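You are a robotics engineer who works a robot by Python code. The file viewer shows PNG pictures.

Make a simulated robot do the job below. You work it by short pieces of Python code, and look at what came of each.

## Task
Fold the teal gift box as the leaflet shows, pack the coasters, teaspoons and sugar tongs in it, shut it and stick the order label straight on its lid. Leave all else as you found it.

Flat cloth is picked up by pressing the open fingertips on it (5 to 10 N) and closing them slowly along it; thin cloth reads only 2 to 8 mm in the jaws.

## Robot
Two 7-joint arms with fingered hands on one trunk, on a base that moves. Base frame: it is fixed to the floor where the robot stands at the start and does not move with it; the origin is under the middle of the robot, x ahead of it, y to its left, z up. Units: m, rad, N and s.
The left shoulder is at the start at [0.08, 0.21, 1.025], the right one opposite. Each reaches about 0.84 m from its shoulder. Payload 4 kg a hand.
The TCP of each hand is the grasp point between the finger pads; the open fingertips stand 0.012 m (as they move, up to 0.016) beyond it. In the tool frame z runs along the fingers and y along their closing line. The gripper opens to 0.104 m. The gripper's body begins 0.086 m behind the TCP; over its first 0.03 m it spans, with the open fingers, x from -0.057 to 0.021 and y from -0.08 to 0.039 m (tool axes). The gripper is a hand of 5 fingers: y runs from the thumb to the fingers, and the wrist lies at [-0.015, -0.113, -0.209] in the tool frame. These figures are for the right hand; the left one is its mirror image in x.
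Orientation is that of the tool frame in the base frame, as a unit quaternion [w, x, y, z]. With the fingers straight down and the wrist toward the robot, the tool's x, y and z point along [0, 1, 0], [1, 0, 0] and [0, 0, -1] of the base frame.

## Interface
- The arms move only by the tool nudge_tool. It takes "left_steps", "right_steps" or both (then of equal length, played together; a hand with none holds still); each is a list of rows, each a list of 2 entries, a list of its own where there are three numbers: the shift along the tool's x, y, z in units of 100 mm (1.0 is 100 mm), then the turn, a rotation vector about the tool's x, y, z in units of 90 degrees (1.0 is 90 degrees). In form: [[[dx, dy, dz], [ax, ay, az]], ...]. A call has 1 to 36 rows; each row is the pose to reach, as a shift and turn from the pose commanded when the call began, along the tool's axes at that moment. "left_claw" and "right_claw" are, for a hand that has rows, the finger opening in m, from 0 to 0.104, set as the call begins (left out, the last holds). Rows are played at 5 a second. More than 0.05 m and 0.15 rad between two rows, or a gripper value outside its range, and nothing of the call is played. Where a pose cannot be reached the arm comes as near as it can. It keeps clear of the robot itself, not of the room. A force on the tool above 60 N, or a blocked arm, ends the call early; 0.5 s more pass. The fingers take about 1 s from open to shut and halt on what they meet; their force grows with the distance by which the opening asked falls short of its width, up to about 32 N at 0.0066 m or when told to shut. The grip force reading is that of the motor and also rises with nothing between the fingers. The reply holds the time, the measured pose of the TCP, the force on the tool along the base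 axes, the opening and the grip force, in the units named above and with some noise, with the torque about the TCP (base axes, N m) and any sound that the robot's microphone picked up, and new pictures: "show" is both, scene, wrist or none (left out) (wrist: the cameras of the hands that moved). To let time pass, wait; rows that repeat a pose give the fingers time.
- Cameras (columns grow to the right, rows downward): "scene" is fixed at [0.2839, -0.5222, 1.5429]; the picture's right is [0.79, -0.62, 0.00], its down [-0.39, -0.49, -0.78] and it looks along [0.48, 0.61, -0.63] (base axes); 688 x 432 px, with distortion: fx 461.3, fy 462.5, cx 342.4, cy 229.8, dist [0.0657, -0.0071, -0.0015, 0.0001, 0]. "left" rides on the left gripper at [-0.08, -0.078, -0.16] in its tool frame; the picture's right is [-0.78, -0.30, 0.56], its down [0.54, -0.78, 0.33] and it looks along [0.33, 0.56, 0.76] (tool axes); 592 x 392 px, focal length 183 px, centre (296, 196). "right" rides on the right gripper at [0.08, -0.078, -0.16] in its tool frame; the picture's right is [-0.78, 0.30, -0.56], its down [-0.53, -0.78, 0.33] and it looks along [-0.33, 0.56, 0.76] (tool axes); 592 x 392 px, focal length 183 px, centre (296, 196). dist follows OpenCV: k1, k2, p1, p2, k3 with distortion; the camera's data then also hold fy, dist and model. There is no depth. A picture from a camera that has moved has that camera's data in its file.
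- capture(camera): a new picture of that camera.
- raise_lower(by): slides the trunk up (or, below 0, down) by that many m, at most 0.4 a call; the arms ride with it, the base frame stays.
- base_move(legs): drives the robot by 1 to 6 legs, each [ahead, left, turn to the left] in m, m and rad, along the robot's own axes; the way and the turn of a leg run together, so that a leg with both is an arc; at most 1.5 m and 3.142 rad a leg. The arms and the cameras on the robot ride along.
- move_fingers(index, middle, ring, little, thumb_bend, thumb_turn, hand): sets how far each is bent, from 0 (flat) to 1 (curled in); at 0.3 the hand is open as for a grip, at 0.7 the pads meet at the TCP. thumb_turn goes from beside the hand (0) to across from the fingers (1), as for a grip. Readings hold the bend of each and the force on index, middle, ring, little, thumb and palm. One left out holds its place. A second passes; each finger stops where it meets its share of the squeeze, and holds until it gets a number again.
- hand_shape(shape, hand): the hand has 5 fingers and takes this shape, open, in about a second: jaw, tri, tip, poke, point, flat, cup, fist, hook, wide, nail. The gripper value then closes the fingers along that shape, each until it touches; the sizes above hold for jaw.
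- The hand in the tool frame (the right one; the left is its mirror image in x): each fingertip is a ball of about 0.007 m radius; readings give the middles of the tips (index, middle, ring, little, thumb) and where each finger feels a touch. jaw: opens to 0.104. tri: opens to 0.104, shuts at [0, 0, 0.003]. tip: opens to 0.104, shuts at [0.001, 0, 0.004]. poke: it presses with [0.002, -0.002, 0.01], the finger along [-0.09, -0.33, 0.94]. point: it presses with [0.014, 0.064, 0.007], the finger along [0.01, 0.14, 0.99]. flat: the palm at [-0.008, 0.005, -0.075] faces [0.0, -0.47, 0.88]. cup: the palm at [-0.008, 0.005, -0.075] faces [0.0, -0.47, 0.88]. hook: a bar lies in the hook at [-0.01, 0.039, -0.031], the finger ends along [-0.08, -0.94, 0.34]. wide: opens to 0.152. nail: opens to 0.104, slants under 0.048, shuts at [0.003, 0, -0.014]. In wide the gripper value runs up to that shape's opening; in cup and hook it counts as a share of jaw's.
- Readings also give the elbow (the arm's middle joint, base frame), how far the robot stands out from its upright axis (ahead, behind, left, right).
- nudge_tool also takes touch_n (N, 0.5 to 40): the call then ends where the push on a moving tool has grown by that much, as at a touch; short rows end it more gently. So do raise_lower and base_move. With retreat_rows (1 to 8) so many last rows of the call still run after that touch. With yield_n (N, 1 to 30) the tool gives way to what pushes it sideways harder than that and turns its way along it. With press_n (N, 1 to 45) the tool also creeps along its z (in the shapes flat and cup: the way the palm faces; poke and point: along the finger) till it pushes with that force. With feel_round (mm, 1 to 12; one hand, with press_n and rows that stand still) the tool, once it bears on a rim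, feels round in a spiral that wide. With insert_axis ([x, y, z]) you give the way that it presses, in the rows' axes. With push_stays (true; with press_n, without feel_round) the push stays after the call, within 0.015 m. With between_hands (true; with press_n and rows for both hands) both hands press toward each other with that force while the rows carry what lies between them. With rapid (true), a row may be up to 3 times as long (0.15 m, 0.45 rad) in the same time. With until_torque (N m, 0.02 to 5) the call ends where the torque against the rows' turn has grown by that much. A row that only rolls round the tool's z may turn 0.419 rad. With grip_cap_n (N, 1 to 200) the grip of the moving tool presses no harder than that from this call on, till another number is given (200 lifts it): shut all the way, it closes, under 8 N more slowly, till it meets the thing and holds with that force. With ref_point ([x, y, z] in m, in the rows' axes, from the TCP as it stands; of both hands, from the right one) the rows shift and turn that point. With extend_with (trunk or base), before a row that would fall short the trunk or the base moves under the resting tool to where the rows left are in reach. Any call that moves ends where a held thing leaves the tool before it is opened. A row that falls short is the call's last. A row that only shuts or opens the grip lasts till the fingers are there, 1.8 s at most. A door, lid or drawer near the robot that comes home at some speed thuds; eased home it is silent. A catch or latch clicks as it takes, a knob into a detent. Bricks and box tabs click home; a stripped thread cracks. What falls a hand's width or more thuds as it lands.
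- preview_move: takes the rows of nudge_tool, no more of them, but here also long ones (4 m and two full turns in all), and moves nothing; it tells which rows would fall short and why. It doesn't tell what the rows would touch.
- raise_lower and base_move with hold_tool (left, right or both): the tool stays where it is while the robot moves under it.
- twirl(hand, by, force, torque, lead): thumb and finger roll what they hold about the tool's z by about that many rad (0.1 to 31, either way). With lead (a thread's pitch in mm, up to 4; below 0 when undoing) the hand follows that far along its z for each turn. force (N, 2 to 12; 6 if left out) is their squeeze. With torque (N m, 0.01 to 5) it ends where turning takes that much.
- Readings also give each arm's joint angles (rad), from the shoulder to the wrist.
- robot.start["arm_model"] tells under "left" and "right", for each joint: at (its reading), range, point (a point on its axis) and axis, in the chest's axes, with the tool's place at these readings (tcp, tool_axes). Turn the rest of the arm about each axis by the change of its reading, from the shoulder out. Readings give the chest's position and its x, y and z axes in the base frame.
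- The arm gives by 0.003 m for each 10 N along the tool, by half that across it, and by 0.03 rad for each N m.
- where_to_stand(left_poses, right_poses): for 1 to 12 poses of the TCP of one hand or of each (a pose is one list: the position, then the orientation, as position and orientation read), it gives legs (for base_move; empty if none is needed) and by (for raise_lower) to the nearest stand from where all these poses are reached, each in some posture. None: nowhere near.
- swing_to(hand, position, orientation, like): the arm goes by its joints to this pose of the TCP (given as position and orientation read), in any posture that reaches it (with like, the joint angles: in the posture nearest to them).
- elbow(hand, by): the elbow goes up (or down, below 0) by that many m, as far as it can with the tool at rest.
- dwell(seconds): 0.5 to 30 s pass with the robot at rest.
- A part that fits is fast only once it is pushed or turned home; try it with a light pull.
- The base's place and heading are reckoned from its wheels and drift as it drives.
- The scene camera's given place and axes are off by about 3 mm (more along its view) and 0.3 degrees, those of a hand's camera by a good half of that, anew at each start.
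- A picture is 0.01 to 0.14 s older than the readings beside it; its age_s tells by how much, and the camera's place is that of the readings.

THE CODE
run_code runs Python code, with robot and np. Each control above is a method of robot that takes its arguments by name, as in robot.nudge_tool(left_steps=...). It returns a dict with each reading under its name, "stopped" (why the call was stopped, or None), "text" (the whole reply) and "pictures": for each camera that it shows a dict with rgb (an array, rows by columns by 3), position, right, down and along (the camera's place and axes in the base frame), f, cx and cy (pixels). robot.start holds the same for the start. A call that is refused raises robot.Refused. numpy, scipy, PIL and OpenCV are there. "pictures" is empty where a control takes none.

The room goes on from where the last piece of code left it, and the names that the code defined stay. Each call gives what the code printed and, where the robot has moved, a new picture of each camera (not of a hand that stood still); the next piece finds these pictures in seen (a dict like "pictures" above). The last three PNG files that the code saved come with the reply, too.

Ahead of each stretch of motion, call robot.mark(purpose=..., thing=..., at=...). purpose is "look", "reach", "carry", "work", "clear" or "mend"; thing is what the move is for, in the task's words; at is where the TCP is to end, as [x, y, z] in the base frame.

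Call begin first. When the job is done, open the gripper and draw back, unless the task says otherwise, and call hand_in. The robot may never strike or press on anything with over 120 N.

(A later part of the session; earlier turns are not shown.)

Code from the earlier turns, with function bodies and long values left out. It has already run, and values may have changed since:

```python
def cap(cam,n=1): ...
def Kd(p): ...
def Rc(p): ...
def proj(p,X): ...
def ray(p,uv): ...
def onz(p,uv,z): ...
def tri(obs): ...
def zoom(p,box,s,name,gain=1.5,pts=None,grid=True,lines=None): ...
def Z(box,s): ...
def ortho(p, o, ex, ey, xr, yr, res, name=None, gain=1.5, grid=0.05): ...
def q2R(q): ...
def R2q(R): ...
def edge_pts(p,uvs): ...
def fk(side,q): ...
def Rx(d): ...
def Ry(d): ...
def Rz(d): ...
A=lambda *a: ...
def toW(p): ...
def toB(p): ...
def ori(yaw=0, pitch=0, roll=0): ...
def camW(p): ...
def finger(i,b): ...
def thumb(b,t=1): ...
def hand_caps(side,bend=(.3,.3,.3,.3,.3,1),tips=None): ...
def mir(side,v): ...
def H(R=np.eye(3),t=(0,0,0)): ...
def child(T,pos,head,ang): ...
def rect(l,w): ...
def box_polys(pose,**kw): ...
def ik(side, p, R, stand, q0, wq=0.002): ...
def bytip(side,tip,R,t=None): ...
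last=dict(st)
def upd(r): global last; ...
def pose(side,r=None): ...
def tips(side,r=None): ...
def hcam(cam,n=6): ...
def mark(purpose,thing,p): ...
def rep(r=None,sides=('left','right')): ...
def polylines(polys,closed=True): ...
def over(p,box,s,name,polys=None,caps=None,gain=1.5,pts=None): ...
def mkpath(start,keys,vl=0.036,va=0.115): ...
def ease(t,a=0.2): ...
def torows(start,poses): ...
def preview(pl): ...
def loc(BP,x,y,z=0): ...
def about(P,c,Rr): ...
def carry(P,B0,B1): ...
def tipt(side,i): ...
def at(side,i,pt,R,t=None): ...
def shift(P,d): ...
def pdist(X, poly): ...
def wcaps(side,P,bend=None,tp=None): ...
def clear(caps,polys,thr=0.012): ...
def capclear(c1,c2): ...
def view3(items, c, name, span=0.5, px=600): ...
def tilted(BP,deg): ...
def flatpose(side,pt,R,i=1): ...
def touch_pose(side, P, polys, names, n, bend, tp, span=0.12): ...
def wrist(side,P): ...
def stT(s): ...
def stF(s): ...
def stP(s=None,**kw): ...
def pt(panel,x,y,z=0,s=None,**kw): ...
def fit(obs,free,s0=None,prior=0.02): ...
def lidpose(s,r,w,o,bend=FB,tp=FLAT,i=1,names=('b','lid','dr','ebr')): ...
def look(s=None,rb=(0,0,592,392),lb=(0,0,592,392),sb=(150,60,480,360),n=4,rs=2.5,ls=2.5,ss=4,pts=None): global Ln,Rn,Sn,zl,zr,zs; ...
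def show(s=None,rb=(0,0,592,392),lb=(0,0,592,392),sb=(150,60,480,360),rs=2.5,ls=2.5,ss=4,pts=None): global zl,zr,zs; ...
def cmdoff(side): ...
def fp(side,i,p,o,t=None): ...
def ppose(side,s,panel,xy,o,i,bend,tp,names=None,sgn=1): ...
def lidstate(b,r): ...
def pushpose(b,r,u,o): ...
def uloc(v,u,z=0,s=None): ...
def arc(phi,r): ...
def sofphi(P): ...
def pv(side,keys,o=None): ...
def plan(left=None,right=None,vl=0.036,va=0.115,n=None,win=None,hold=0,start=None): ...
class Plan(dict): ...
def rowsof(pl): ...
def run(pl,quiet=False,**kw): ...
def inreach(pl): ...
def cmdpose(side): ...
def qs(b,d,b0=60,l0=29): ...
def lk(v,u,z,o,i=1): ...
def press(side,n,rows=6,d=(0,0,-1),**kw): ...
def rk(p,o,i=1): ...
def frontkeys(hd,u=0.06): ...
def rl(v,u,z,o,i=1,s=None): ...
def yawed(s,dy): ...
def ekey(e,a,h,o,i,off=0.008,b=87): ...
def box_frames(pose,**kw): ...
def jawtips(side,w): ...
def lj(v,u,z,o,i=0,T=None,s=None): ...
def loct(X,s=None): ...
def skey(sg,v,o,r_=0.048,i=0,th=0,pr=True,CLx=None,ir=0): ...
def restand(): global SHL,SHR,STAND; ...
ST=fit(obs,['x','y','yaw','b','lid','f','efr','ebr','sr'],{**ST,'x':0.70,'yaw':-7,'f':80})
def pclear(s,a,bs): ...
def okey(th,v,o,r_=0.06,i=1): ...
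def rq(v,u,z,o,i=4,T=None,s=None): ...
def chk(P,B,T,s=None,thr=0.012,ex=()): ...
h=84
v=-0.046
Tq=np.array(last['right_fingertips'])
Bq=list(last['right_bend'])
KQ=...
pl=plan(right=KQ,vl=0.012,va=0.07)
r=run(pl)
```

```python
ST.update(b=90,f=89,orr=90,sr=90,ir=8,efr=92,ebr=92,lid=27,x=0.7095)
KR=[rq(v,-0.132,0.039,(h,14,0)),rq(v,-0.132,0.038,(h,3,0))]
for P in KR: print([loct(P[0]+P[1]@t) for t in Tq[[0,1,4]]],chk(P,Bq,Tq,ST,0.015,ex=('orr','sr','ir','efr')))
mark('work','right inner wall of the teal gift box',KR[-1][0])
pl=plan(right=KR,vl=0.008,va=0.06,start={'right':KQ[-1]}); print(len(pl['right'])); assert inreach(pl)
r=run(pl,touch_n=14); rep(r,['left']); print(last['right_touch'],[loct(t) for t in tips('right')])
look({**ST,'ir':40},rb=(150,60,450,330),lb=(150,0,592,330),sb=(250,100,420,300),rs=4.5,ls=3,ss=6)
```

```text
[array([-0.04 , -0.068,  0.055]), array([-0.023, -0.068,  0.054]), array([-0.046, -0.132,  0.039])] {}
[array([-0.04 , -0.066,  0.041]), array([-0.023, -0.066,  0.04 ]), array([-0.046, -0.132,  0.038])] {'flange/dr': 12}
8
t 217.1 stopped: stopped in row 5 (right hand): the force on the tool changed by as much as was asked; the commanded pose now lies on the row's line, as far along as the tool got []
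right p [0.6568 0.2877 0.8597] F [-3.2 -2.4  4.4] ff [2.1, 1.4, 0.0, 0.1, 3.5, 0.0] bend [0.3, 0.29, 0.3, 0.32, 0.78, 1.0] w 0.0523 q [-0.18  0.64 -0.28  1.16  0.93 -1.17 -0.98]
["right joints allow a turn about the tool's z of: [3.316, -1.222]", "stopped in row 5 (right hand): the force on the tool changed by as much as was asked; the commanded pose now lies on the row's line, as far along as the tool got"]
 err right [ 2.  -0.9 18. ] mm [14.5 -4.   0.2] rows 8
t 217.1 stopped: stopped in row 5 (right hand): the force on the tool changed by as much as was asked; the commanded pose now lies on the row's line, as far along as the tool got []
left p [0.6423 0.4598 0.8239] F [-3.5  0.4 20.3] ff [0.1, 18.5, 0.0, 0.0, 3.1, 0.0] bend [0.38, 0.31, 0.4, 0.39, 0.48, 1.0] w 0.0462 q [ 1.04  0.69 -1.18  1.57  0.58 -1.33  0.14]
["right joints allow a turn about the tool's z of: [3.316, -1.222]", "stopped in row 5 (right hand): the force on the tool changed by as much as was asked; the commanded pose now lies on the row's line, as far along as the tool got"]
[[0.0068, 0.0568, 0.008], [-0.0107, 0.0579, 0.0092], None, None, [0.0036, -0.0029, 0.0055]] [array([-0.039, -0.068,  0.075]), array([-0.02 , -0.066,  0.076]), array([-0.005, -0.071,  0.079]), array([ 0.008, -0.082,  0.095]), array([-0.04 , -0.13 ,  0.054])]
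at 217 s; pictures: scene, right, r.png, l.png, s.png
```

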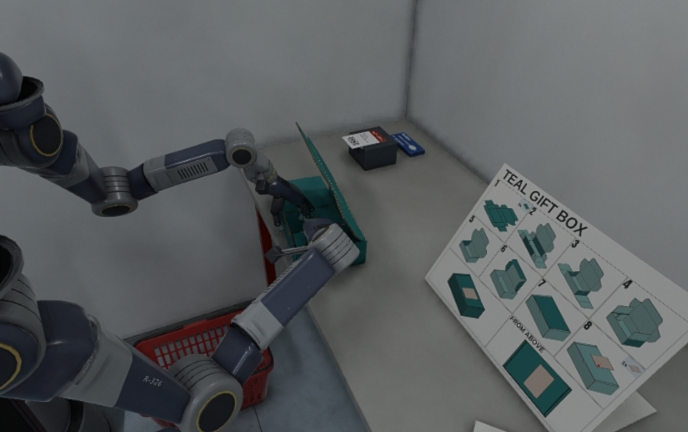

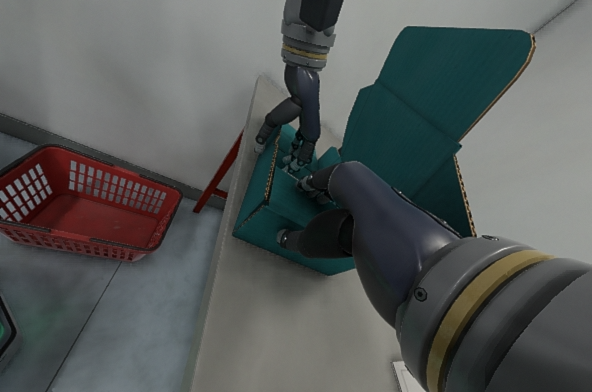

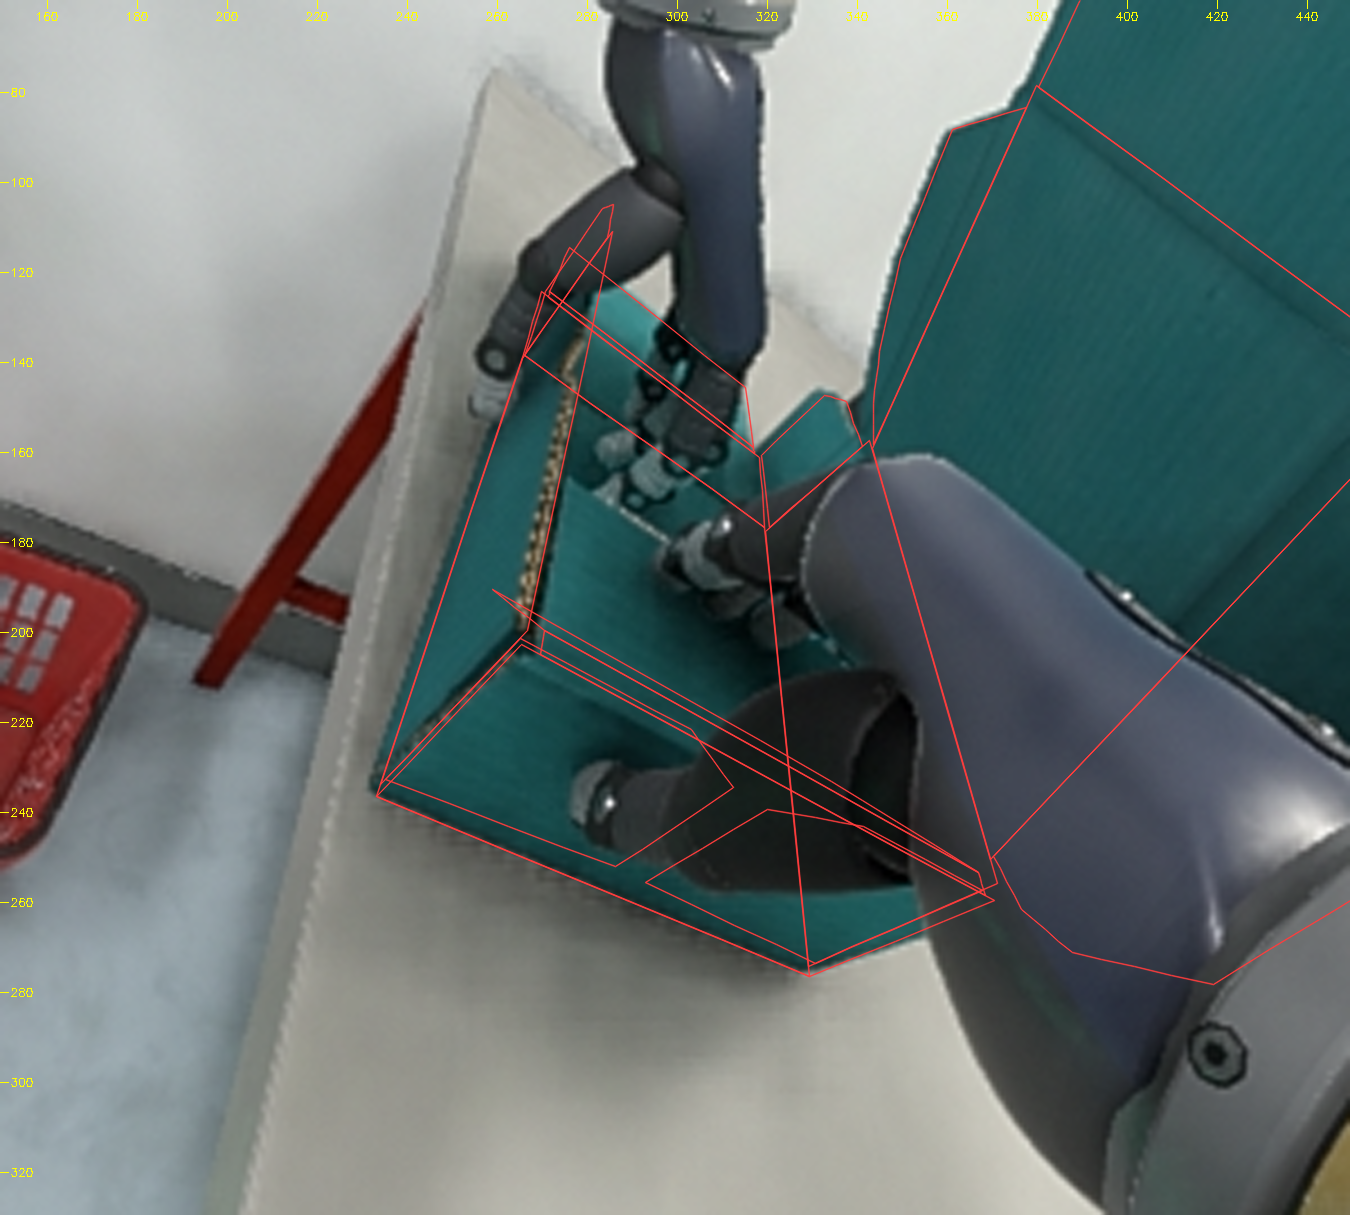

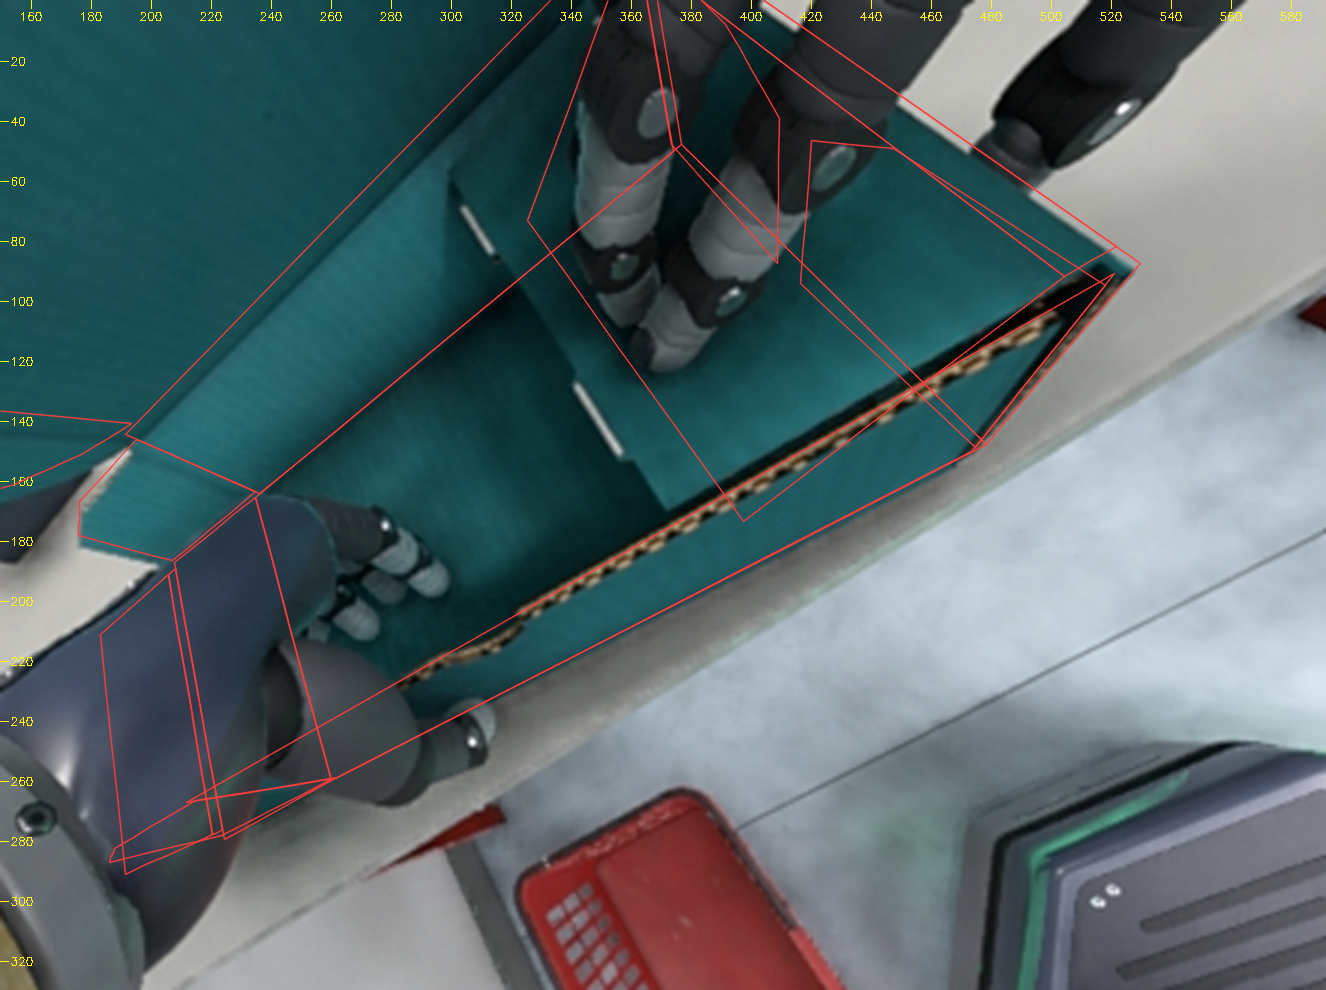

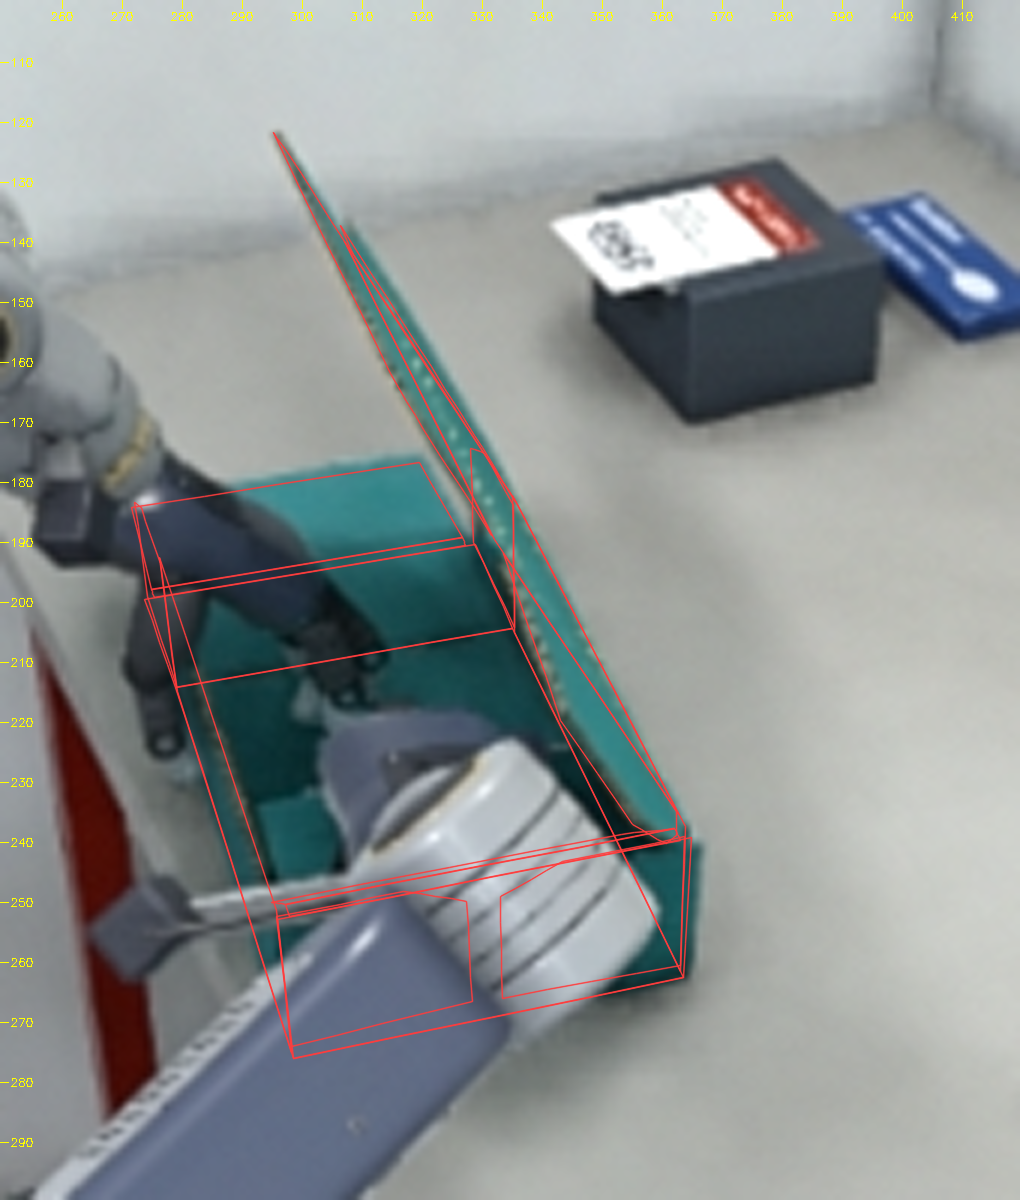

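```python
K1=rq(v+0.003,-0.1325,0.048,(h,34,0)); print([loct(K1[0]+K1[1]@t) for t in Tq[[0,1,4]]])
mark('mend','right ears of the teal gift box',K1[0])
pl=plan(right=[K1],n=4,hold=1,start={'right':cmdpose('right')}); assert inreach(pl)
r=run(pl); rep(r,['left']); print(last['right_touch'],[loct(t) for t in tips('right')])
look({**ST,'ir':-5},rb=(150,60,450,330),lb=(250,0,592,250),sb=(250,100,420,300),rs=4.5,ls=4,ss=6)
```

```text
[array([-0.038, -0.078,  0.085]), array([-0.021, -0.077,  0.085]), array([-0.043, -0.132,  0.048])]
t 218.2 stopped: stopped in row 4 (right hand): the held thing left the tool; the commanded pose is now the measured one []
right p [0.6554 0.2864 0.8581] F [-0.2 -1.8  1. ] ff [0.4, 0.0, 0.0, 0.1, 1.3, 0.1] bend [0.31, 0.29, 0.3, 0.31, 0.77, 1.0] w 0.0478 q [-0.17  0.57 -0.25  1.18  1.03 -1.11 -1.09]
["right joints allow a turn about the tool's z of: [3.84, -1.571]", 'stopped in row 4 (right hand): the held thing left the tool; the commanded pose is now the measured one']
 err right [-1.7  1.6  2.4] mm [-9.6  1.8 -0.5] rows 5
t 218.2 stopped: stopped in row 4 (right hand): the held thing left the tool; the commanded pose is now the measured one []
left p [0.6431 0.4604 0.8238] F [-2.7 -0.1 21. ] ff [0.1, 19.5, 0.0, 0.0, 3.3, 0.1] bend [0.38, 0.32, 0.4, 0.39, 0.48, 1.0] w 0.0463 q [ 1.04  0.69 -1.18  1.57  0.58 -1.33  0.14]
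["right joints allow a turn about the tool's z of: [3.84, -1.571]", 'stopped in row 4 (right hand): the held thing left the tool; the commanded pose is now the measured one']
[[0.0066, 0.0539, 0.009], None, None, None, [0.0031, 0.0015, 0.0062]] [array([-0.038, -0.072,  0.079]), array([-0.021, -0.071,  0.078]), array([-0.006, -0.075,  0.083]), array([ 0.007, -0.088,  0.098]), array([-0.04 , -0.128,  0.052])]
at 218 s; pictures: scene, right, r.png, l.png, s.png
```

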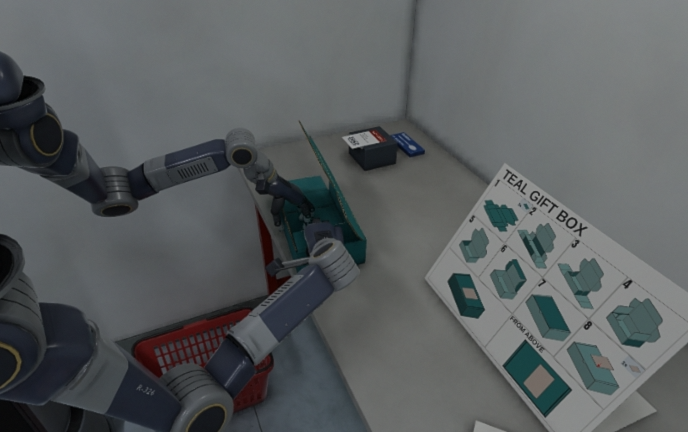

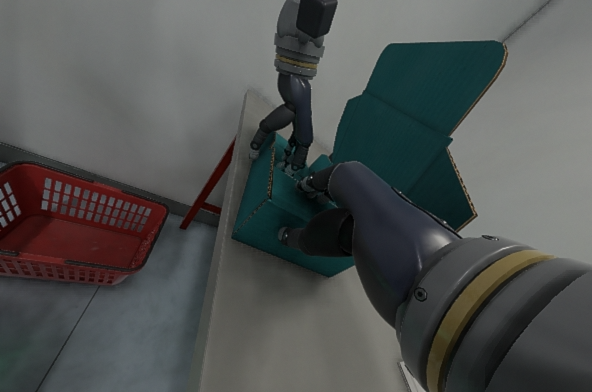

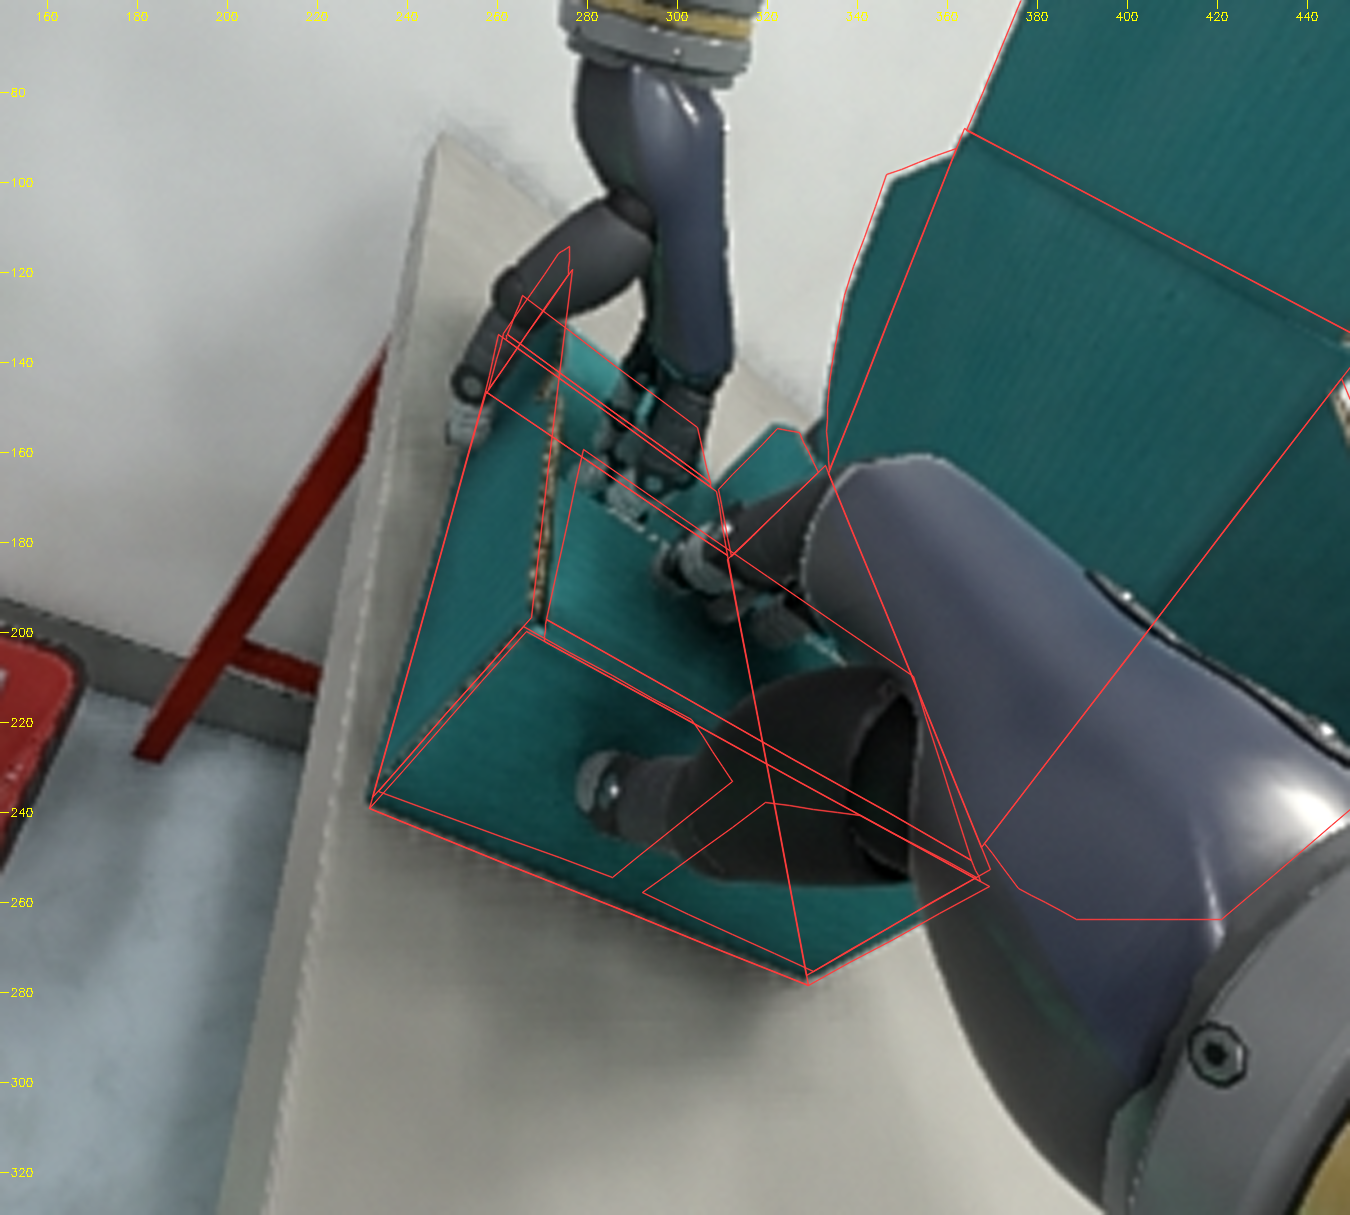

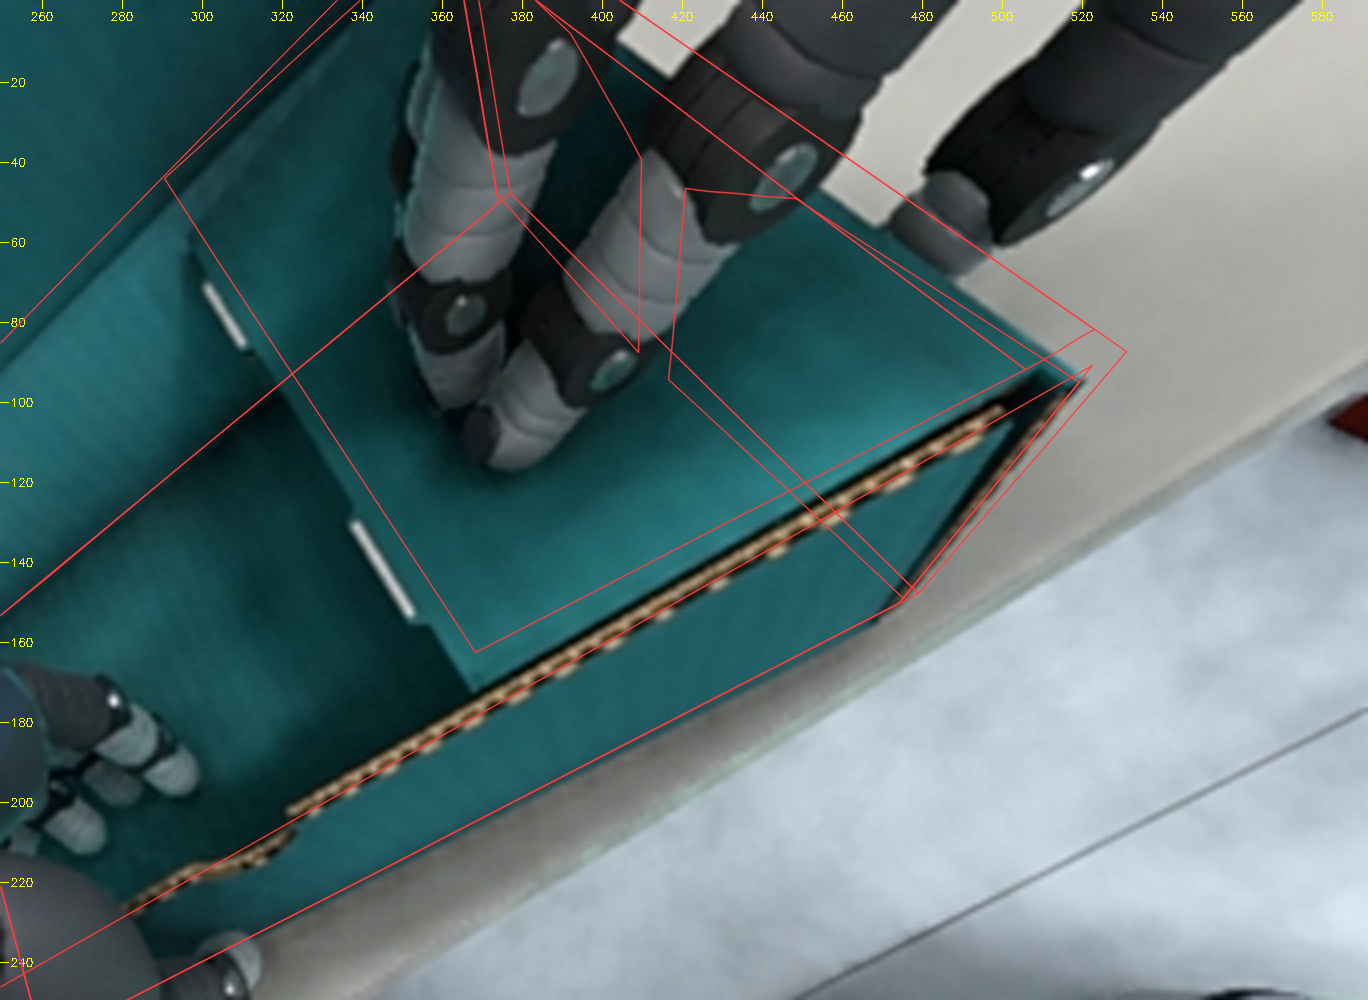

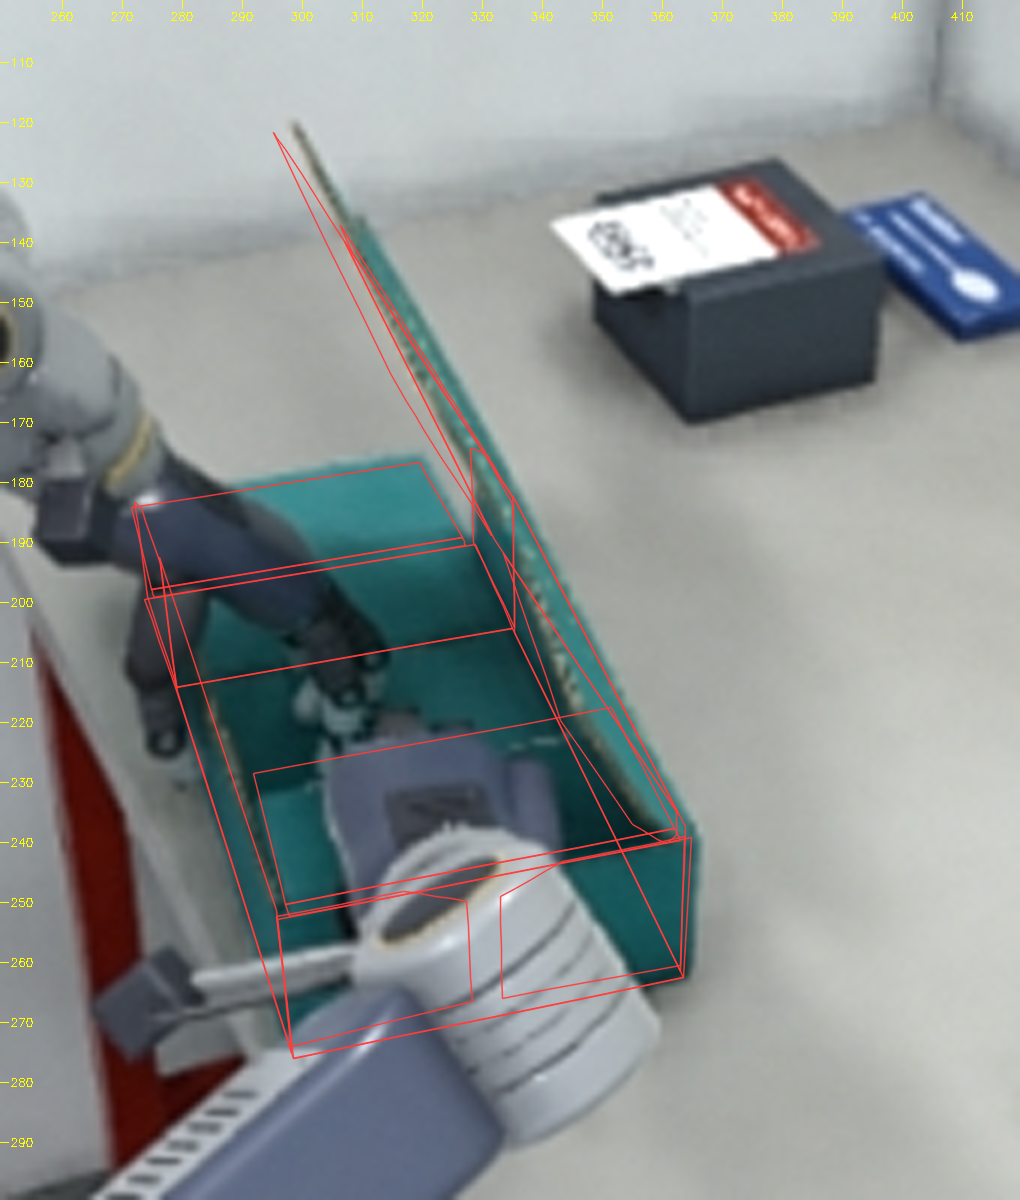

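```python
Tq=np.array(last['right_fingertips'])
KR=[rq(v+0.004,-0.130,0.044,(h,18,0)),rq(v+0.004,-0.130,0.039,(h,5,0))]
for P in KR: print([loct(P[0]+P[1]@t) for t in Tq[[0,1,4]]])
mark('work','right inner wall of the teal gift box',KR[-1][0])
pl=plan(right=KR,vl=0.007,va=0.06); print(len(pl['right'])); assert inreach(pl)
r=run(pl,touch_n=11); rep(r,['left']); print(last['right_touch'],[loct(t) for t in tips('right')])
look({**ST,'ir':40},rb=(150,60,450,330),lb=(250,0,592,250),sb=(250,100,420,300),rs=4.5,ls=4,ss=6)
```

```text
[array([-0.04 , -0.072,  0.065]), array([-0.023, -0.07 ,  0.064]), array([-0.042, -0.13 ,  0.044])]
[array([-0.04 , -0.068,  0.046]), array([-0.023, -0.067,  0.044]), array([-0.042, -0.13 ,  0.039])]
8
t 219.7 stopped: stopped in row 5 (right hand): the held thing left the tool; the commanded pose is now the measured one []
right p [0.6539 0.2855 0.8506] F [0.8 1.1 1.4] ff [1.3, 0.6, 0.1, 0.0, 0.2, 0.0] bend [0.3, 0.29, 0.3, 0.31, 0.77, 1.0] w 0.0474 q [-0.18  0.62 -0.29  1.16  0.91 -1.16 -0.97]
["right joints allow a turn about the tool's z of: [3.316, -1.222]", 'stopped in row 5 (right hand): the held thing left the tool; the commanded pose is now the measured one']
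 err right [ 0.2 -1.2  6.4] mm [11.3 -2.8 -0.2] rows 8
t 219.7 stopped: stopped in row 5 (right hand): the held thing left the tool; the commanded pose is now the measured one []
left p [0.6432 0.4604 0.8238] F [-2.7 -0.4 20.2] ff [0.1, 20.1, 0.1, 0.0, 3.3, 0.0] bend [0.38, 0.32, 0.4, 0.39, 0.48, 1.0] w 0.0463 q [ 1.05  0.69 -1.18  1.57  0.58 -1.33  0.14]
["right joints allow a turn about the tool's z of: [3.316, -1.222]", 'stopped in row 5 (right hand): the held thing left the tool; the commanded pose is now the measured one']
[[0.0057, 0.0545, 0.0069], [-0.0116, 0.0569, 0.0078], None, None, None] [array([-0.04 , -0.07 ,  0.065]), array([-0.023, -0.07 ,  0.065]), array([-0.007, -0.073,  0.068]), array([ 0.006, -0.084,  0.085]), array([-0.044, -0.13 ,  0.045])]
at 220 s; pictures: scene, right, r.png, l.png, s.png
```

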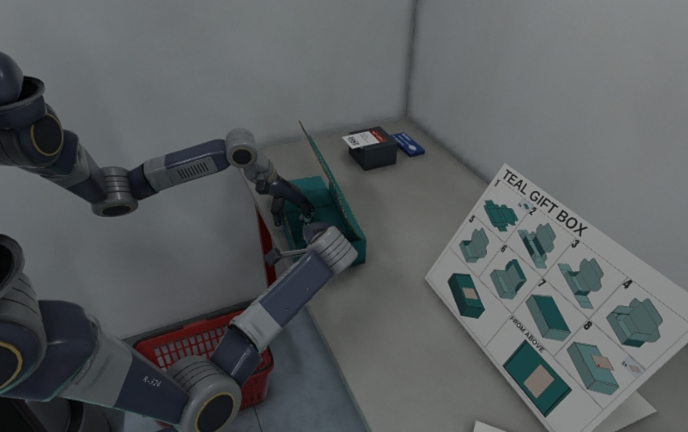

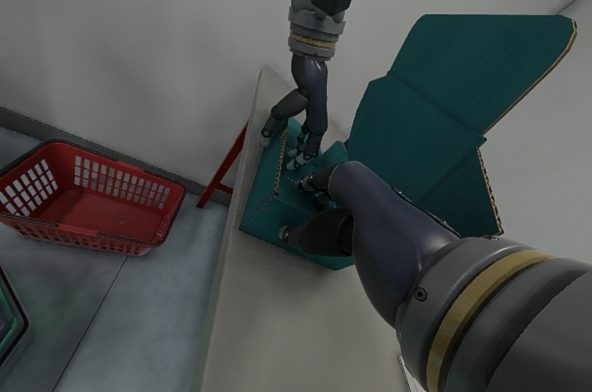

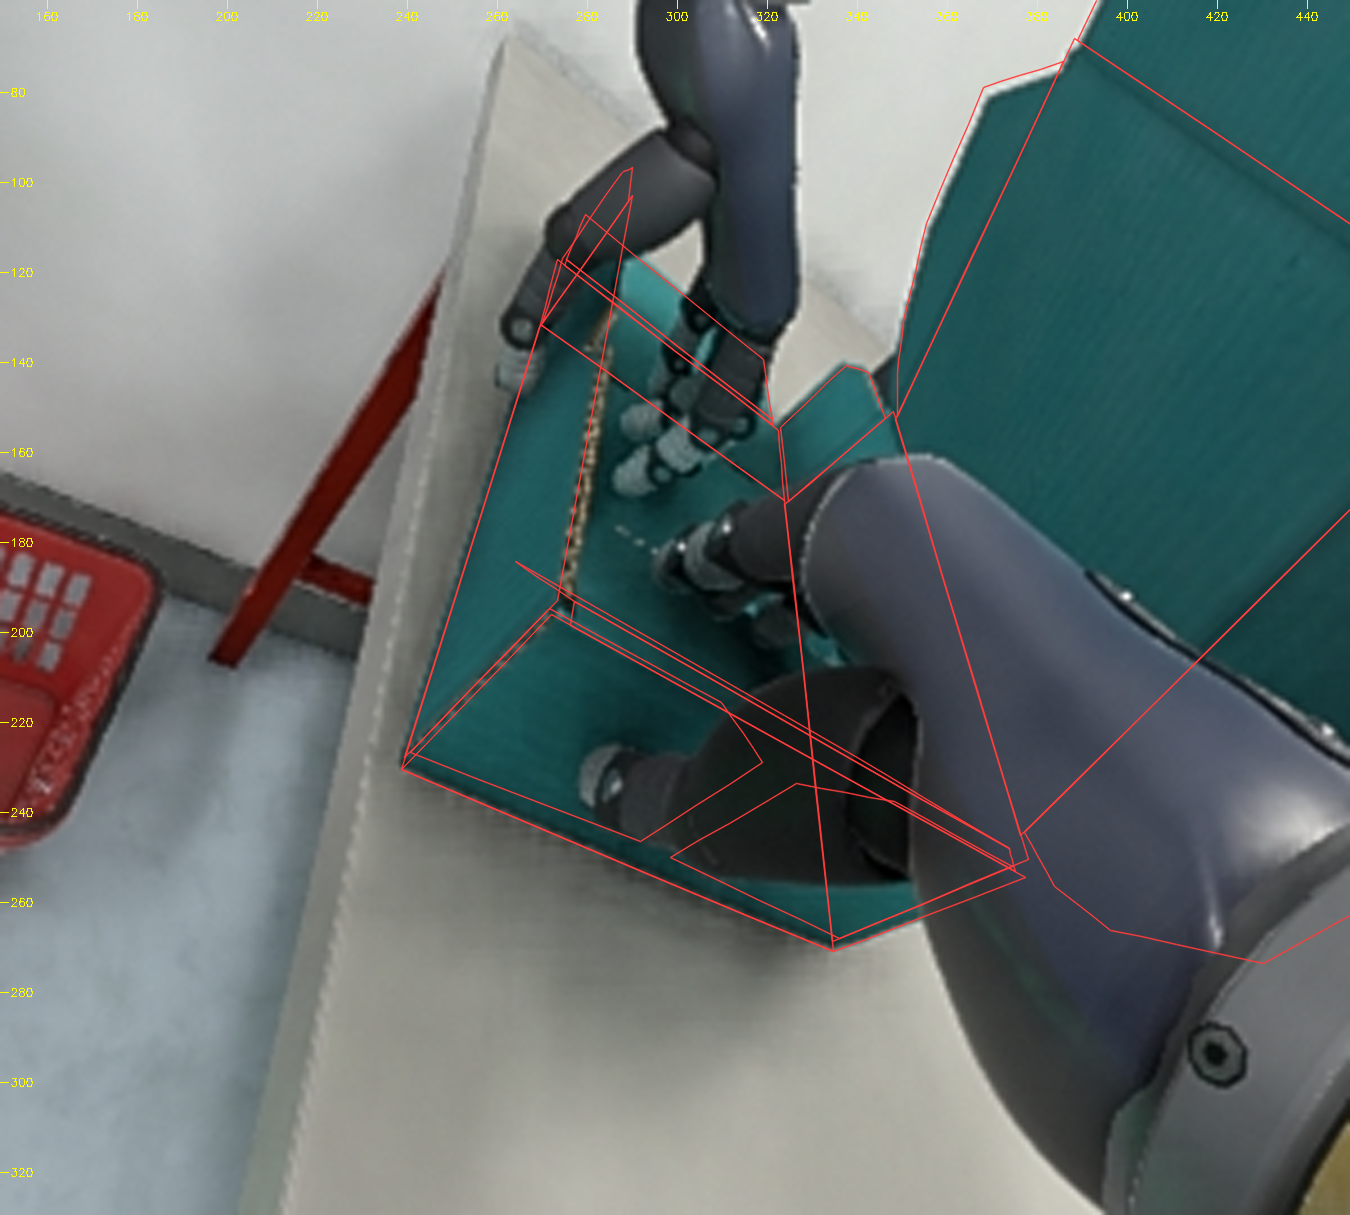

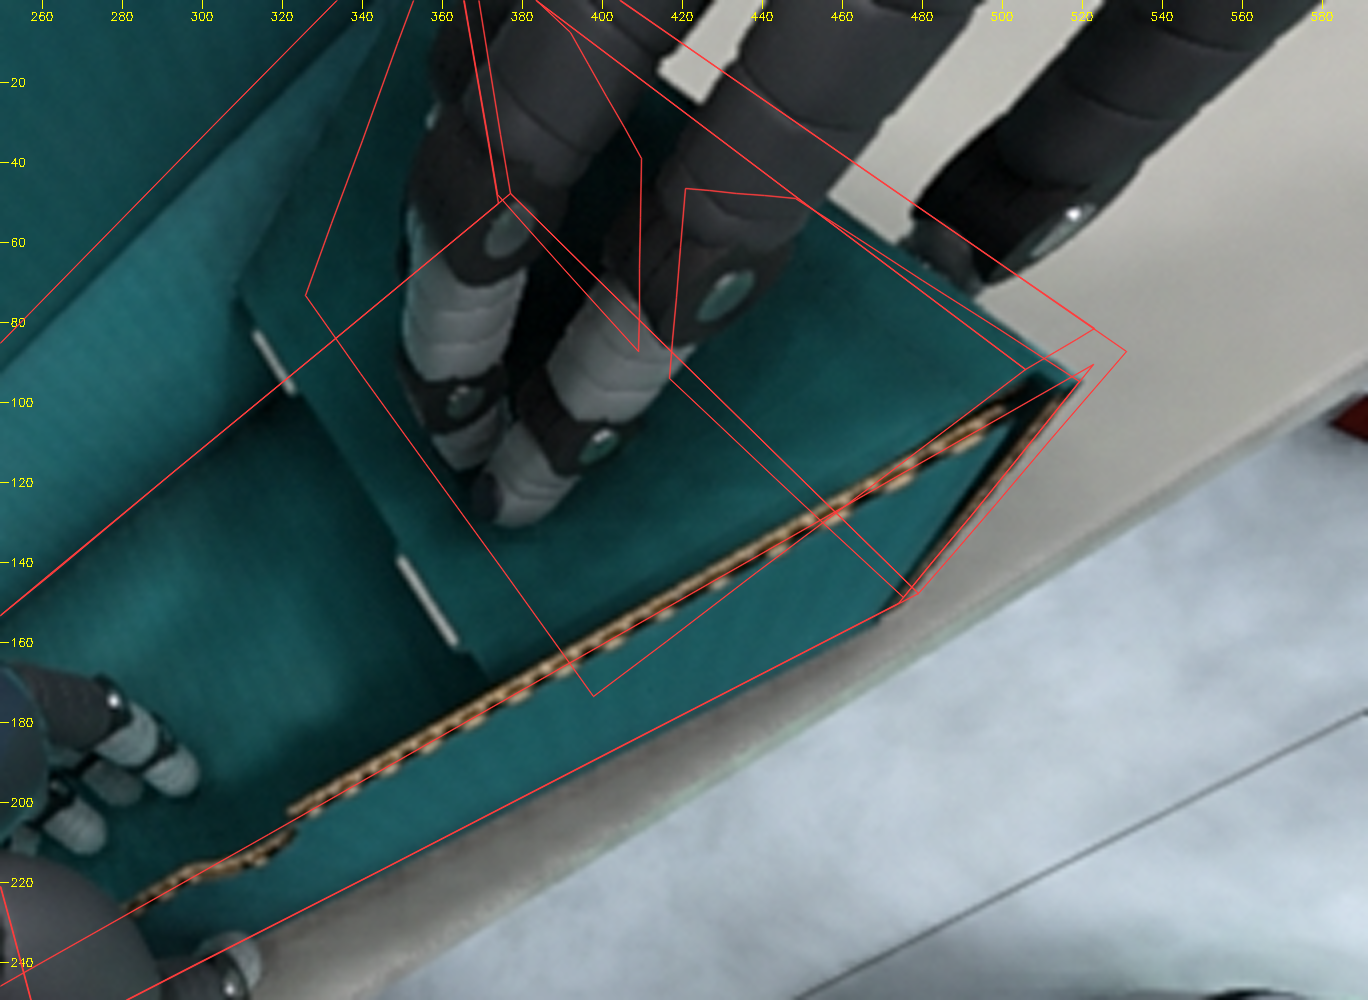

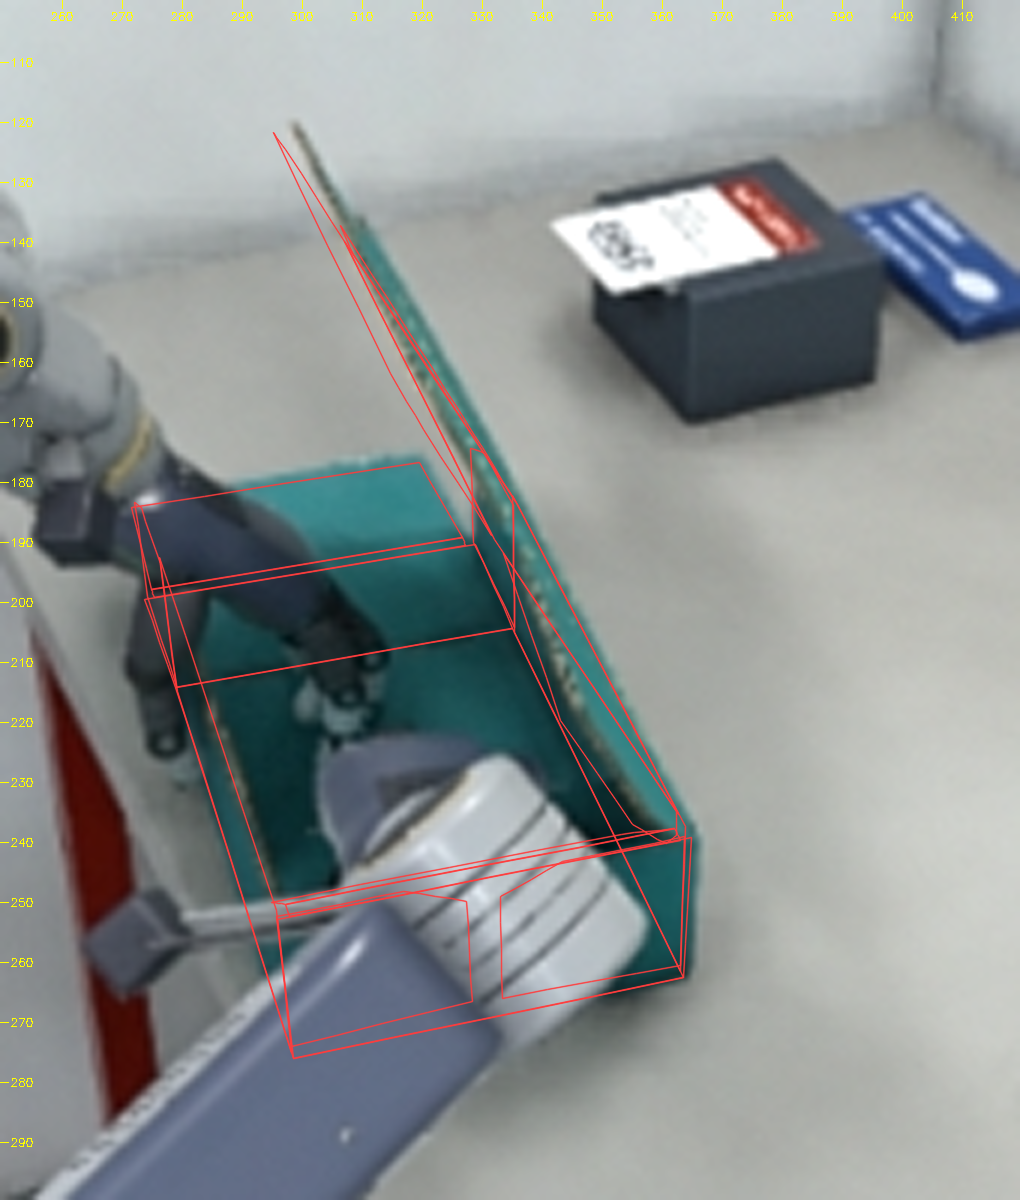

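```python
Tq=np.array(last['right_fingertips'])
KR=[rq(v+0.003,-0.1295,0.038,(h+2,4,0))]
mark('work','right inner wall of the teal gift box',KR[-1][0])
pl=plan(right=KR,n=4); assert inreach(pl)
r=run(pl); print([loct(t) for t in tips('right')])
if r['stopped'] is None:
    r=upd(robot.move_fingers(index=.75,middle=.75,ring=.75,little=.72,hand='right')); rep(r,['right','left']); print([l for l in r['text'].split('\n') if 'sound' in l or 'click' in l])
print(last['right_touch'],[loct(t) for t in tips('right')])
look({**ST,'ir':85},rb=(150,60,450,330),lb=(250,0,592,250),sb=(250,100,420,300),rs=4.5,ls=4,ss=6)
```

```text
t 220.8 stopped: None []
right p [0.6549 0.2876 0.8437] F [ 0.5 -1.6  3.8] ff [1.7, 1.0, 0.1, 0.0, 0.6, 0.0] bend [0.3, 0.29, 0.3, 0.31, 0.77, 1.0] w 0.0474 q [-0.24  0.76 -0.36  1.04  0.78 -1.27 -0.86]
["right joints allow a turn about the tool's z of: [2.618, -0.873]"]
 err right [0.2 0.6 1.3] mm [ 0.1 -0.3  0.1] rows 4
[array([-0.042, -0.067,  0.045]), array([-0.024, -0.065,  0.045]), array([-0.008, -0.067,  0.048]), array([ 0.006, -0.073,  0.066]), array([-0.043, -0.129,  0.039])]
t 222.1 stopped: None []
right p [0.6546 0.2918 0.8417] F [ 1.8 10.3  2.2] ff [0.0, 0.1, 5.9, 8.9, 5.4, 0.0] bend [0.31, 0.43, 0.58, 0.57, 0.35, 1.0] w 0.0512 q [-0.24  0.77 -0.37  1.03  0.78 -1.27 -0.86]
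left p [0.6429 0.4586 0.8229] F [-0.8 -3.2 20.9] ff [0.0, 19.7, 0.1, 0.0, 2.1, 0.0] bend [0.38, 0.31, 0.4, 0.39, 0.49, 0.99] w 0.0456 q [ 1.04  0.69 -1.18  1.57  0.58 -1.33  0.14]
[]
[None, None, [-0.0307, 0.0182, 0.0022], [-0.0472, 0.0157, -0.0072], [0.0018, -0.0019, 0.0046]] [array([-0.043, -0.064,  0.043]), array([-0.027, -0.08 ,  0.04 ]), array([-0.008, -0.1  ,  0.042]), array([ 0.008, -0.104,  0.051]), array([-0.043, -0.129,  0.036])]
at 222 s; pictures: scene, right, r.png, l.png, s.png
```

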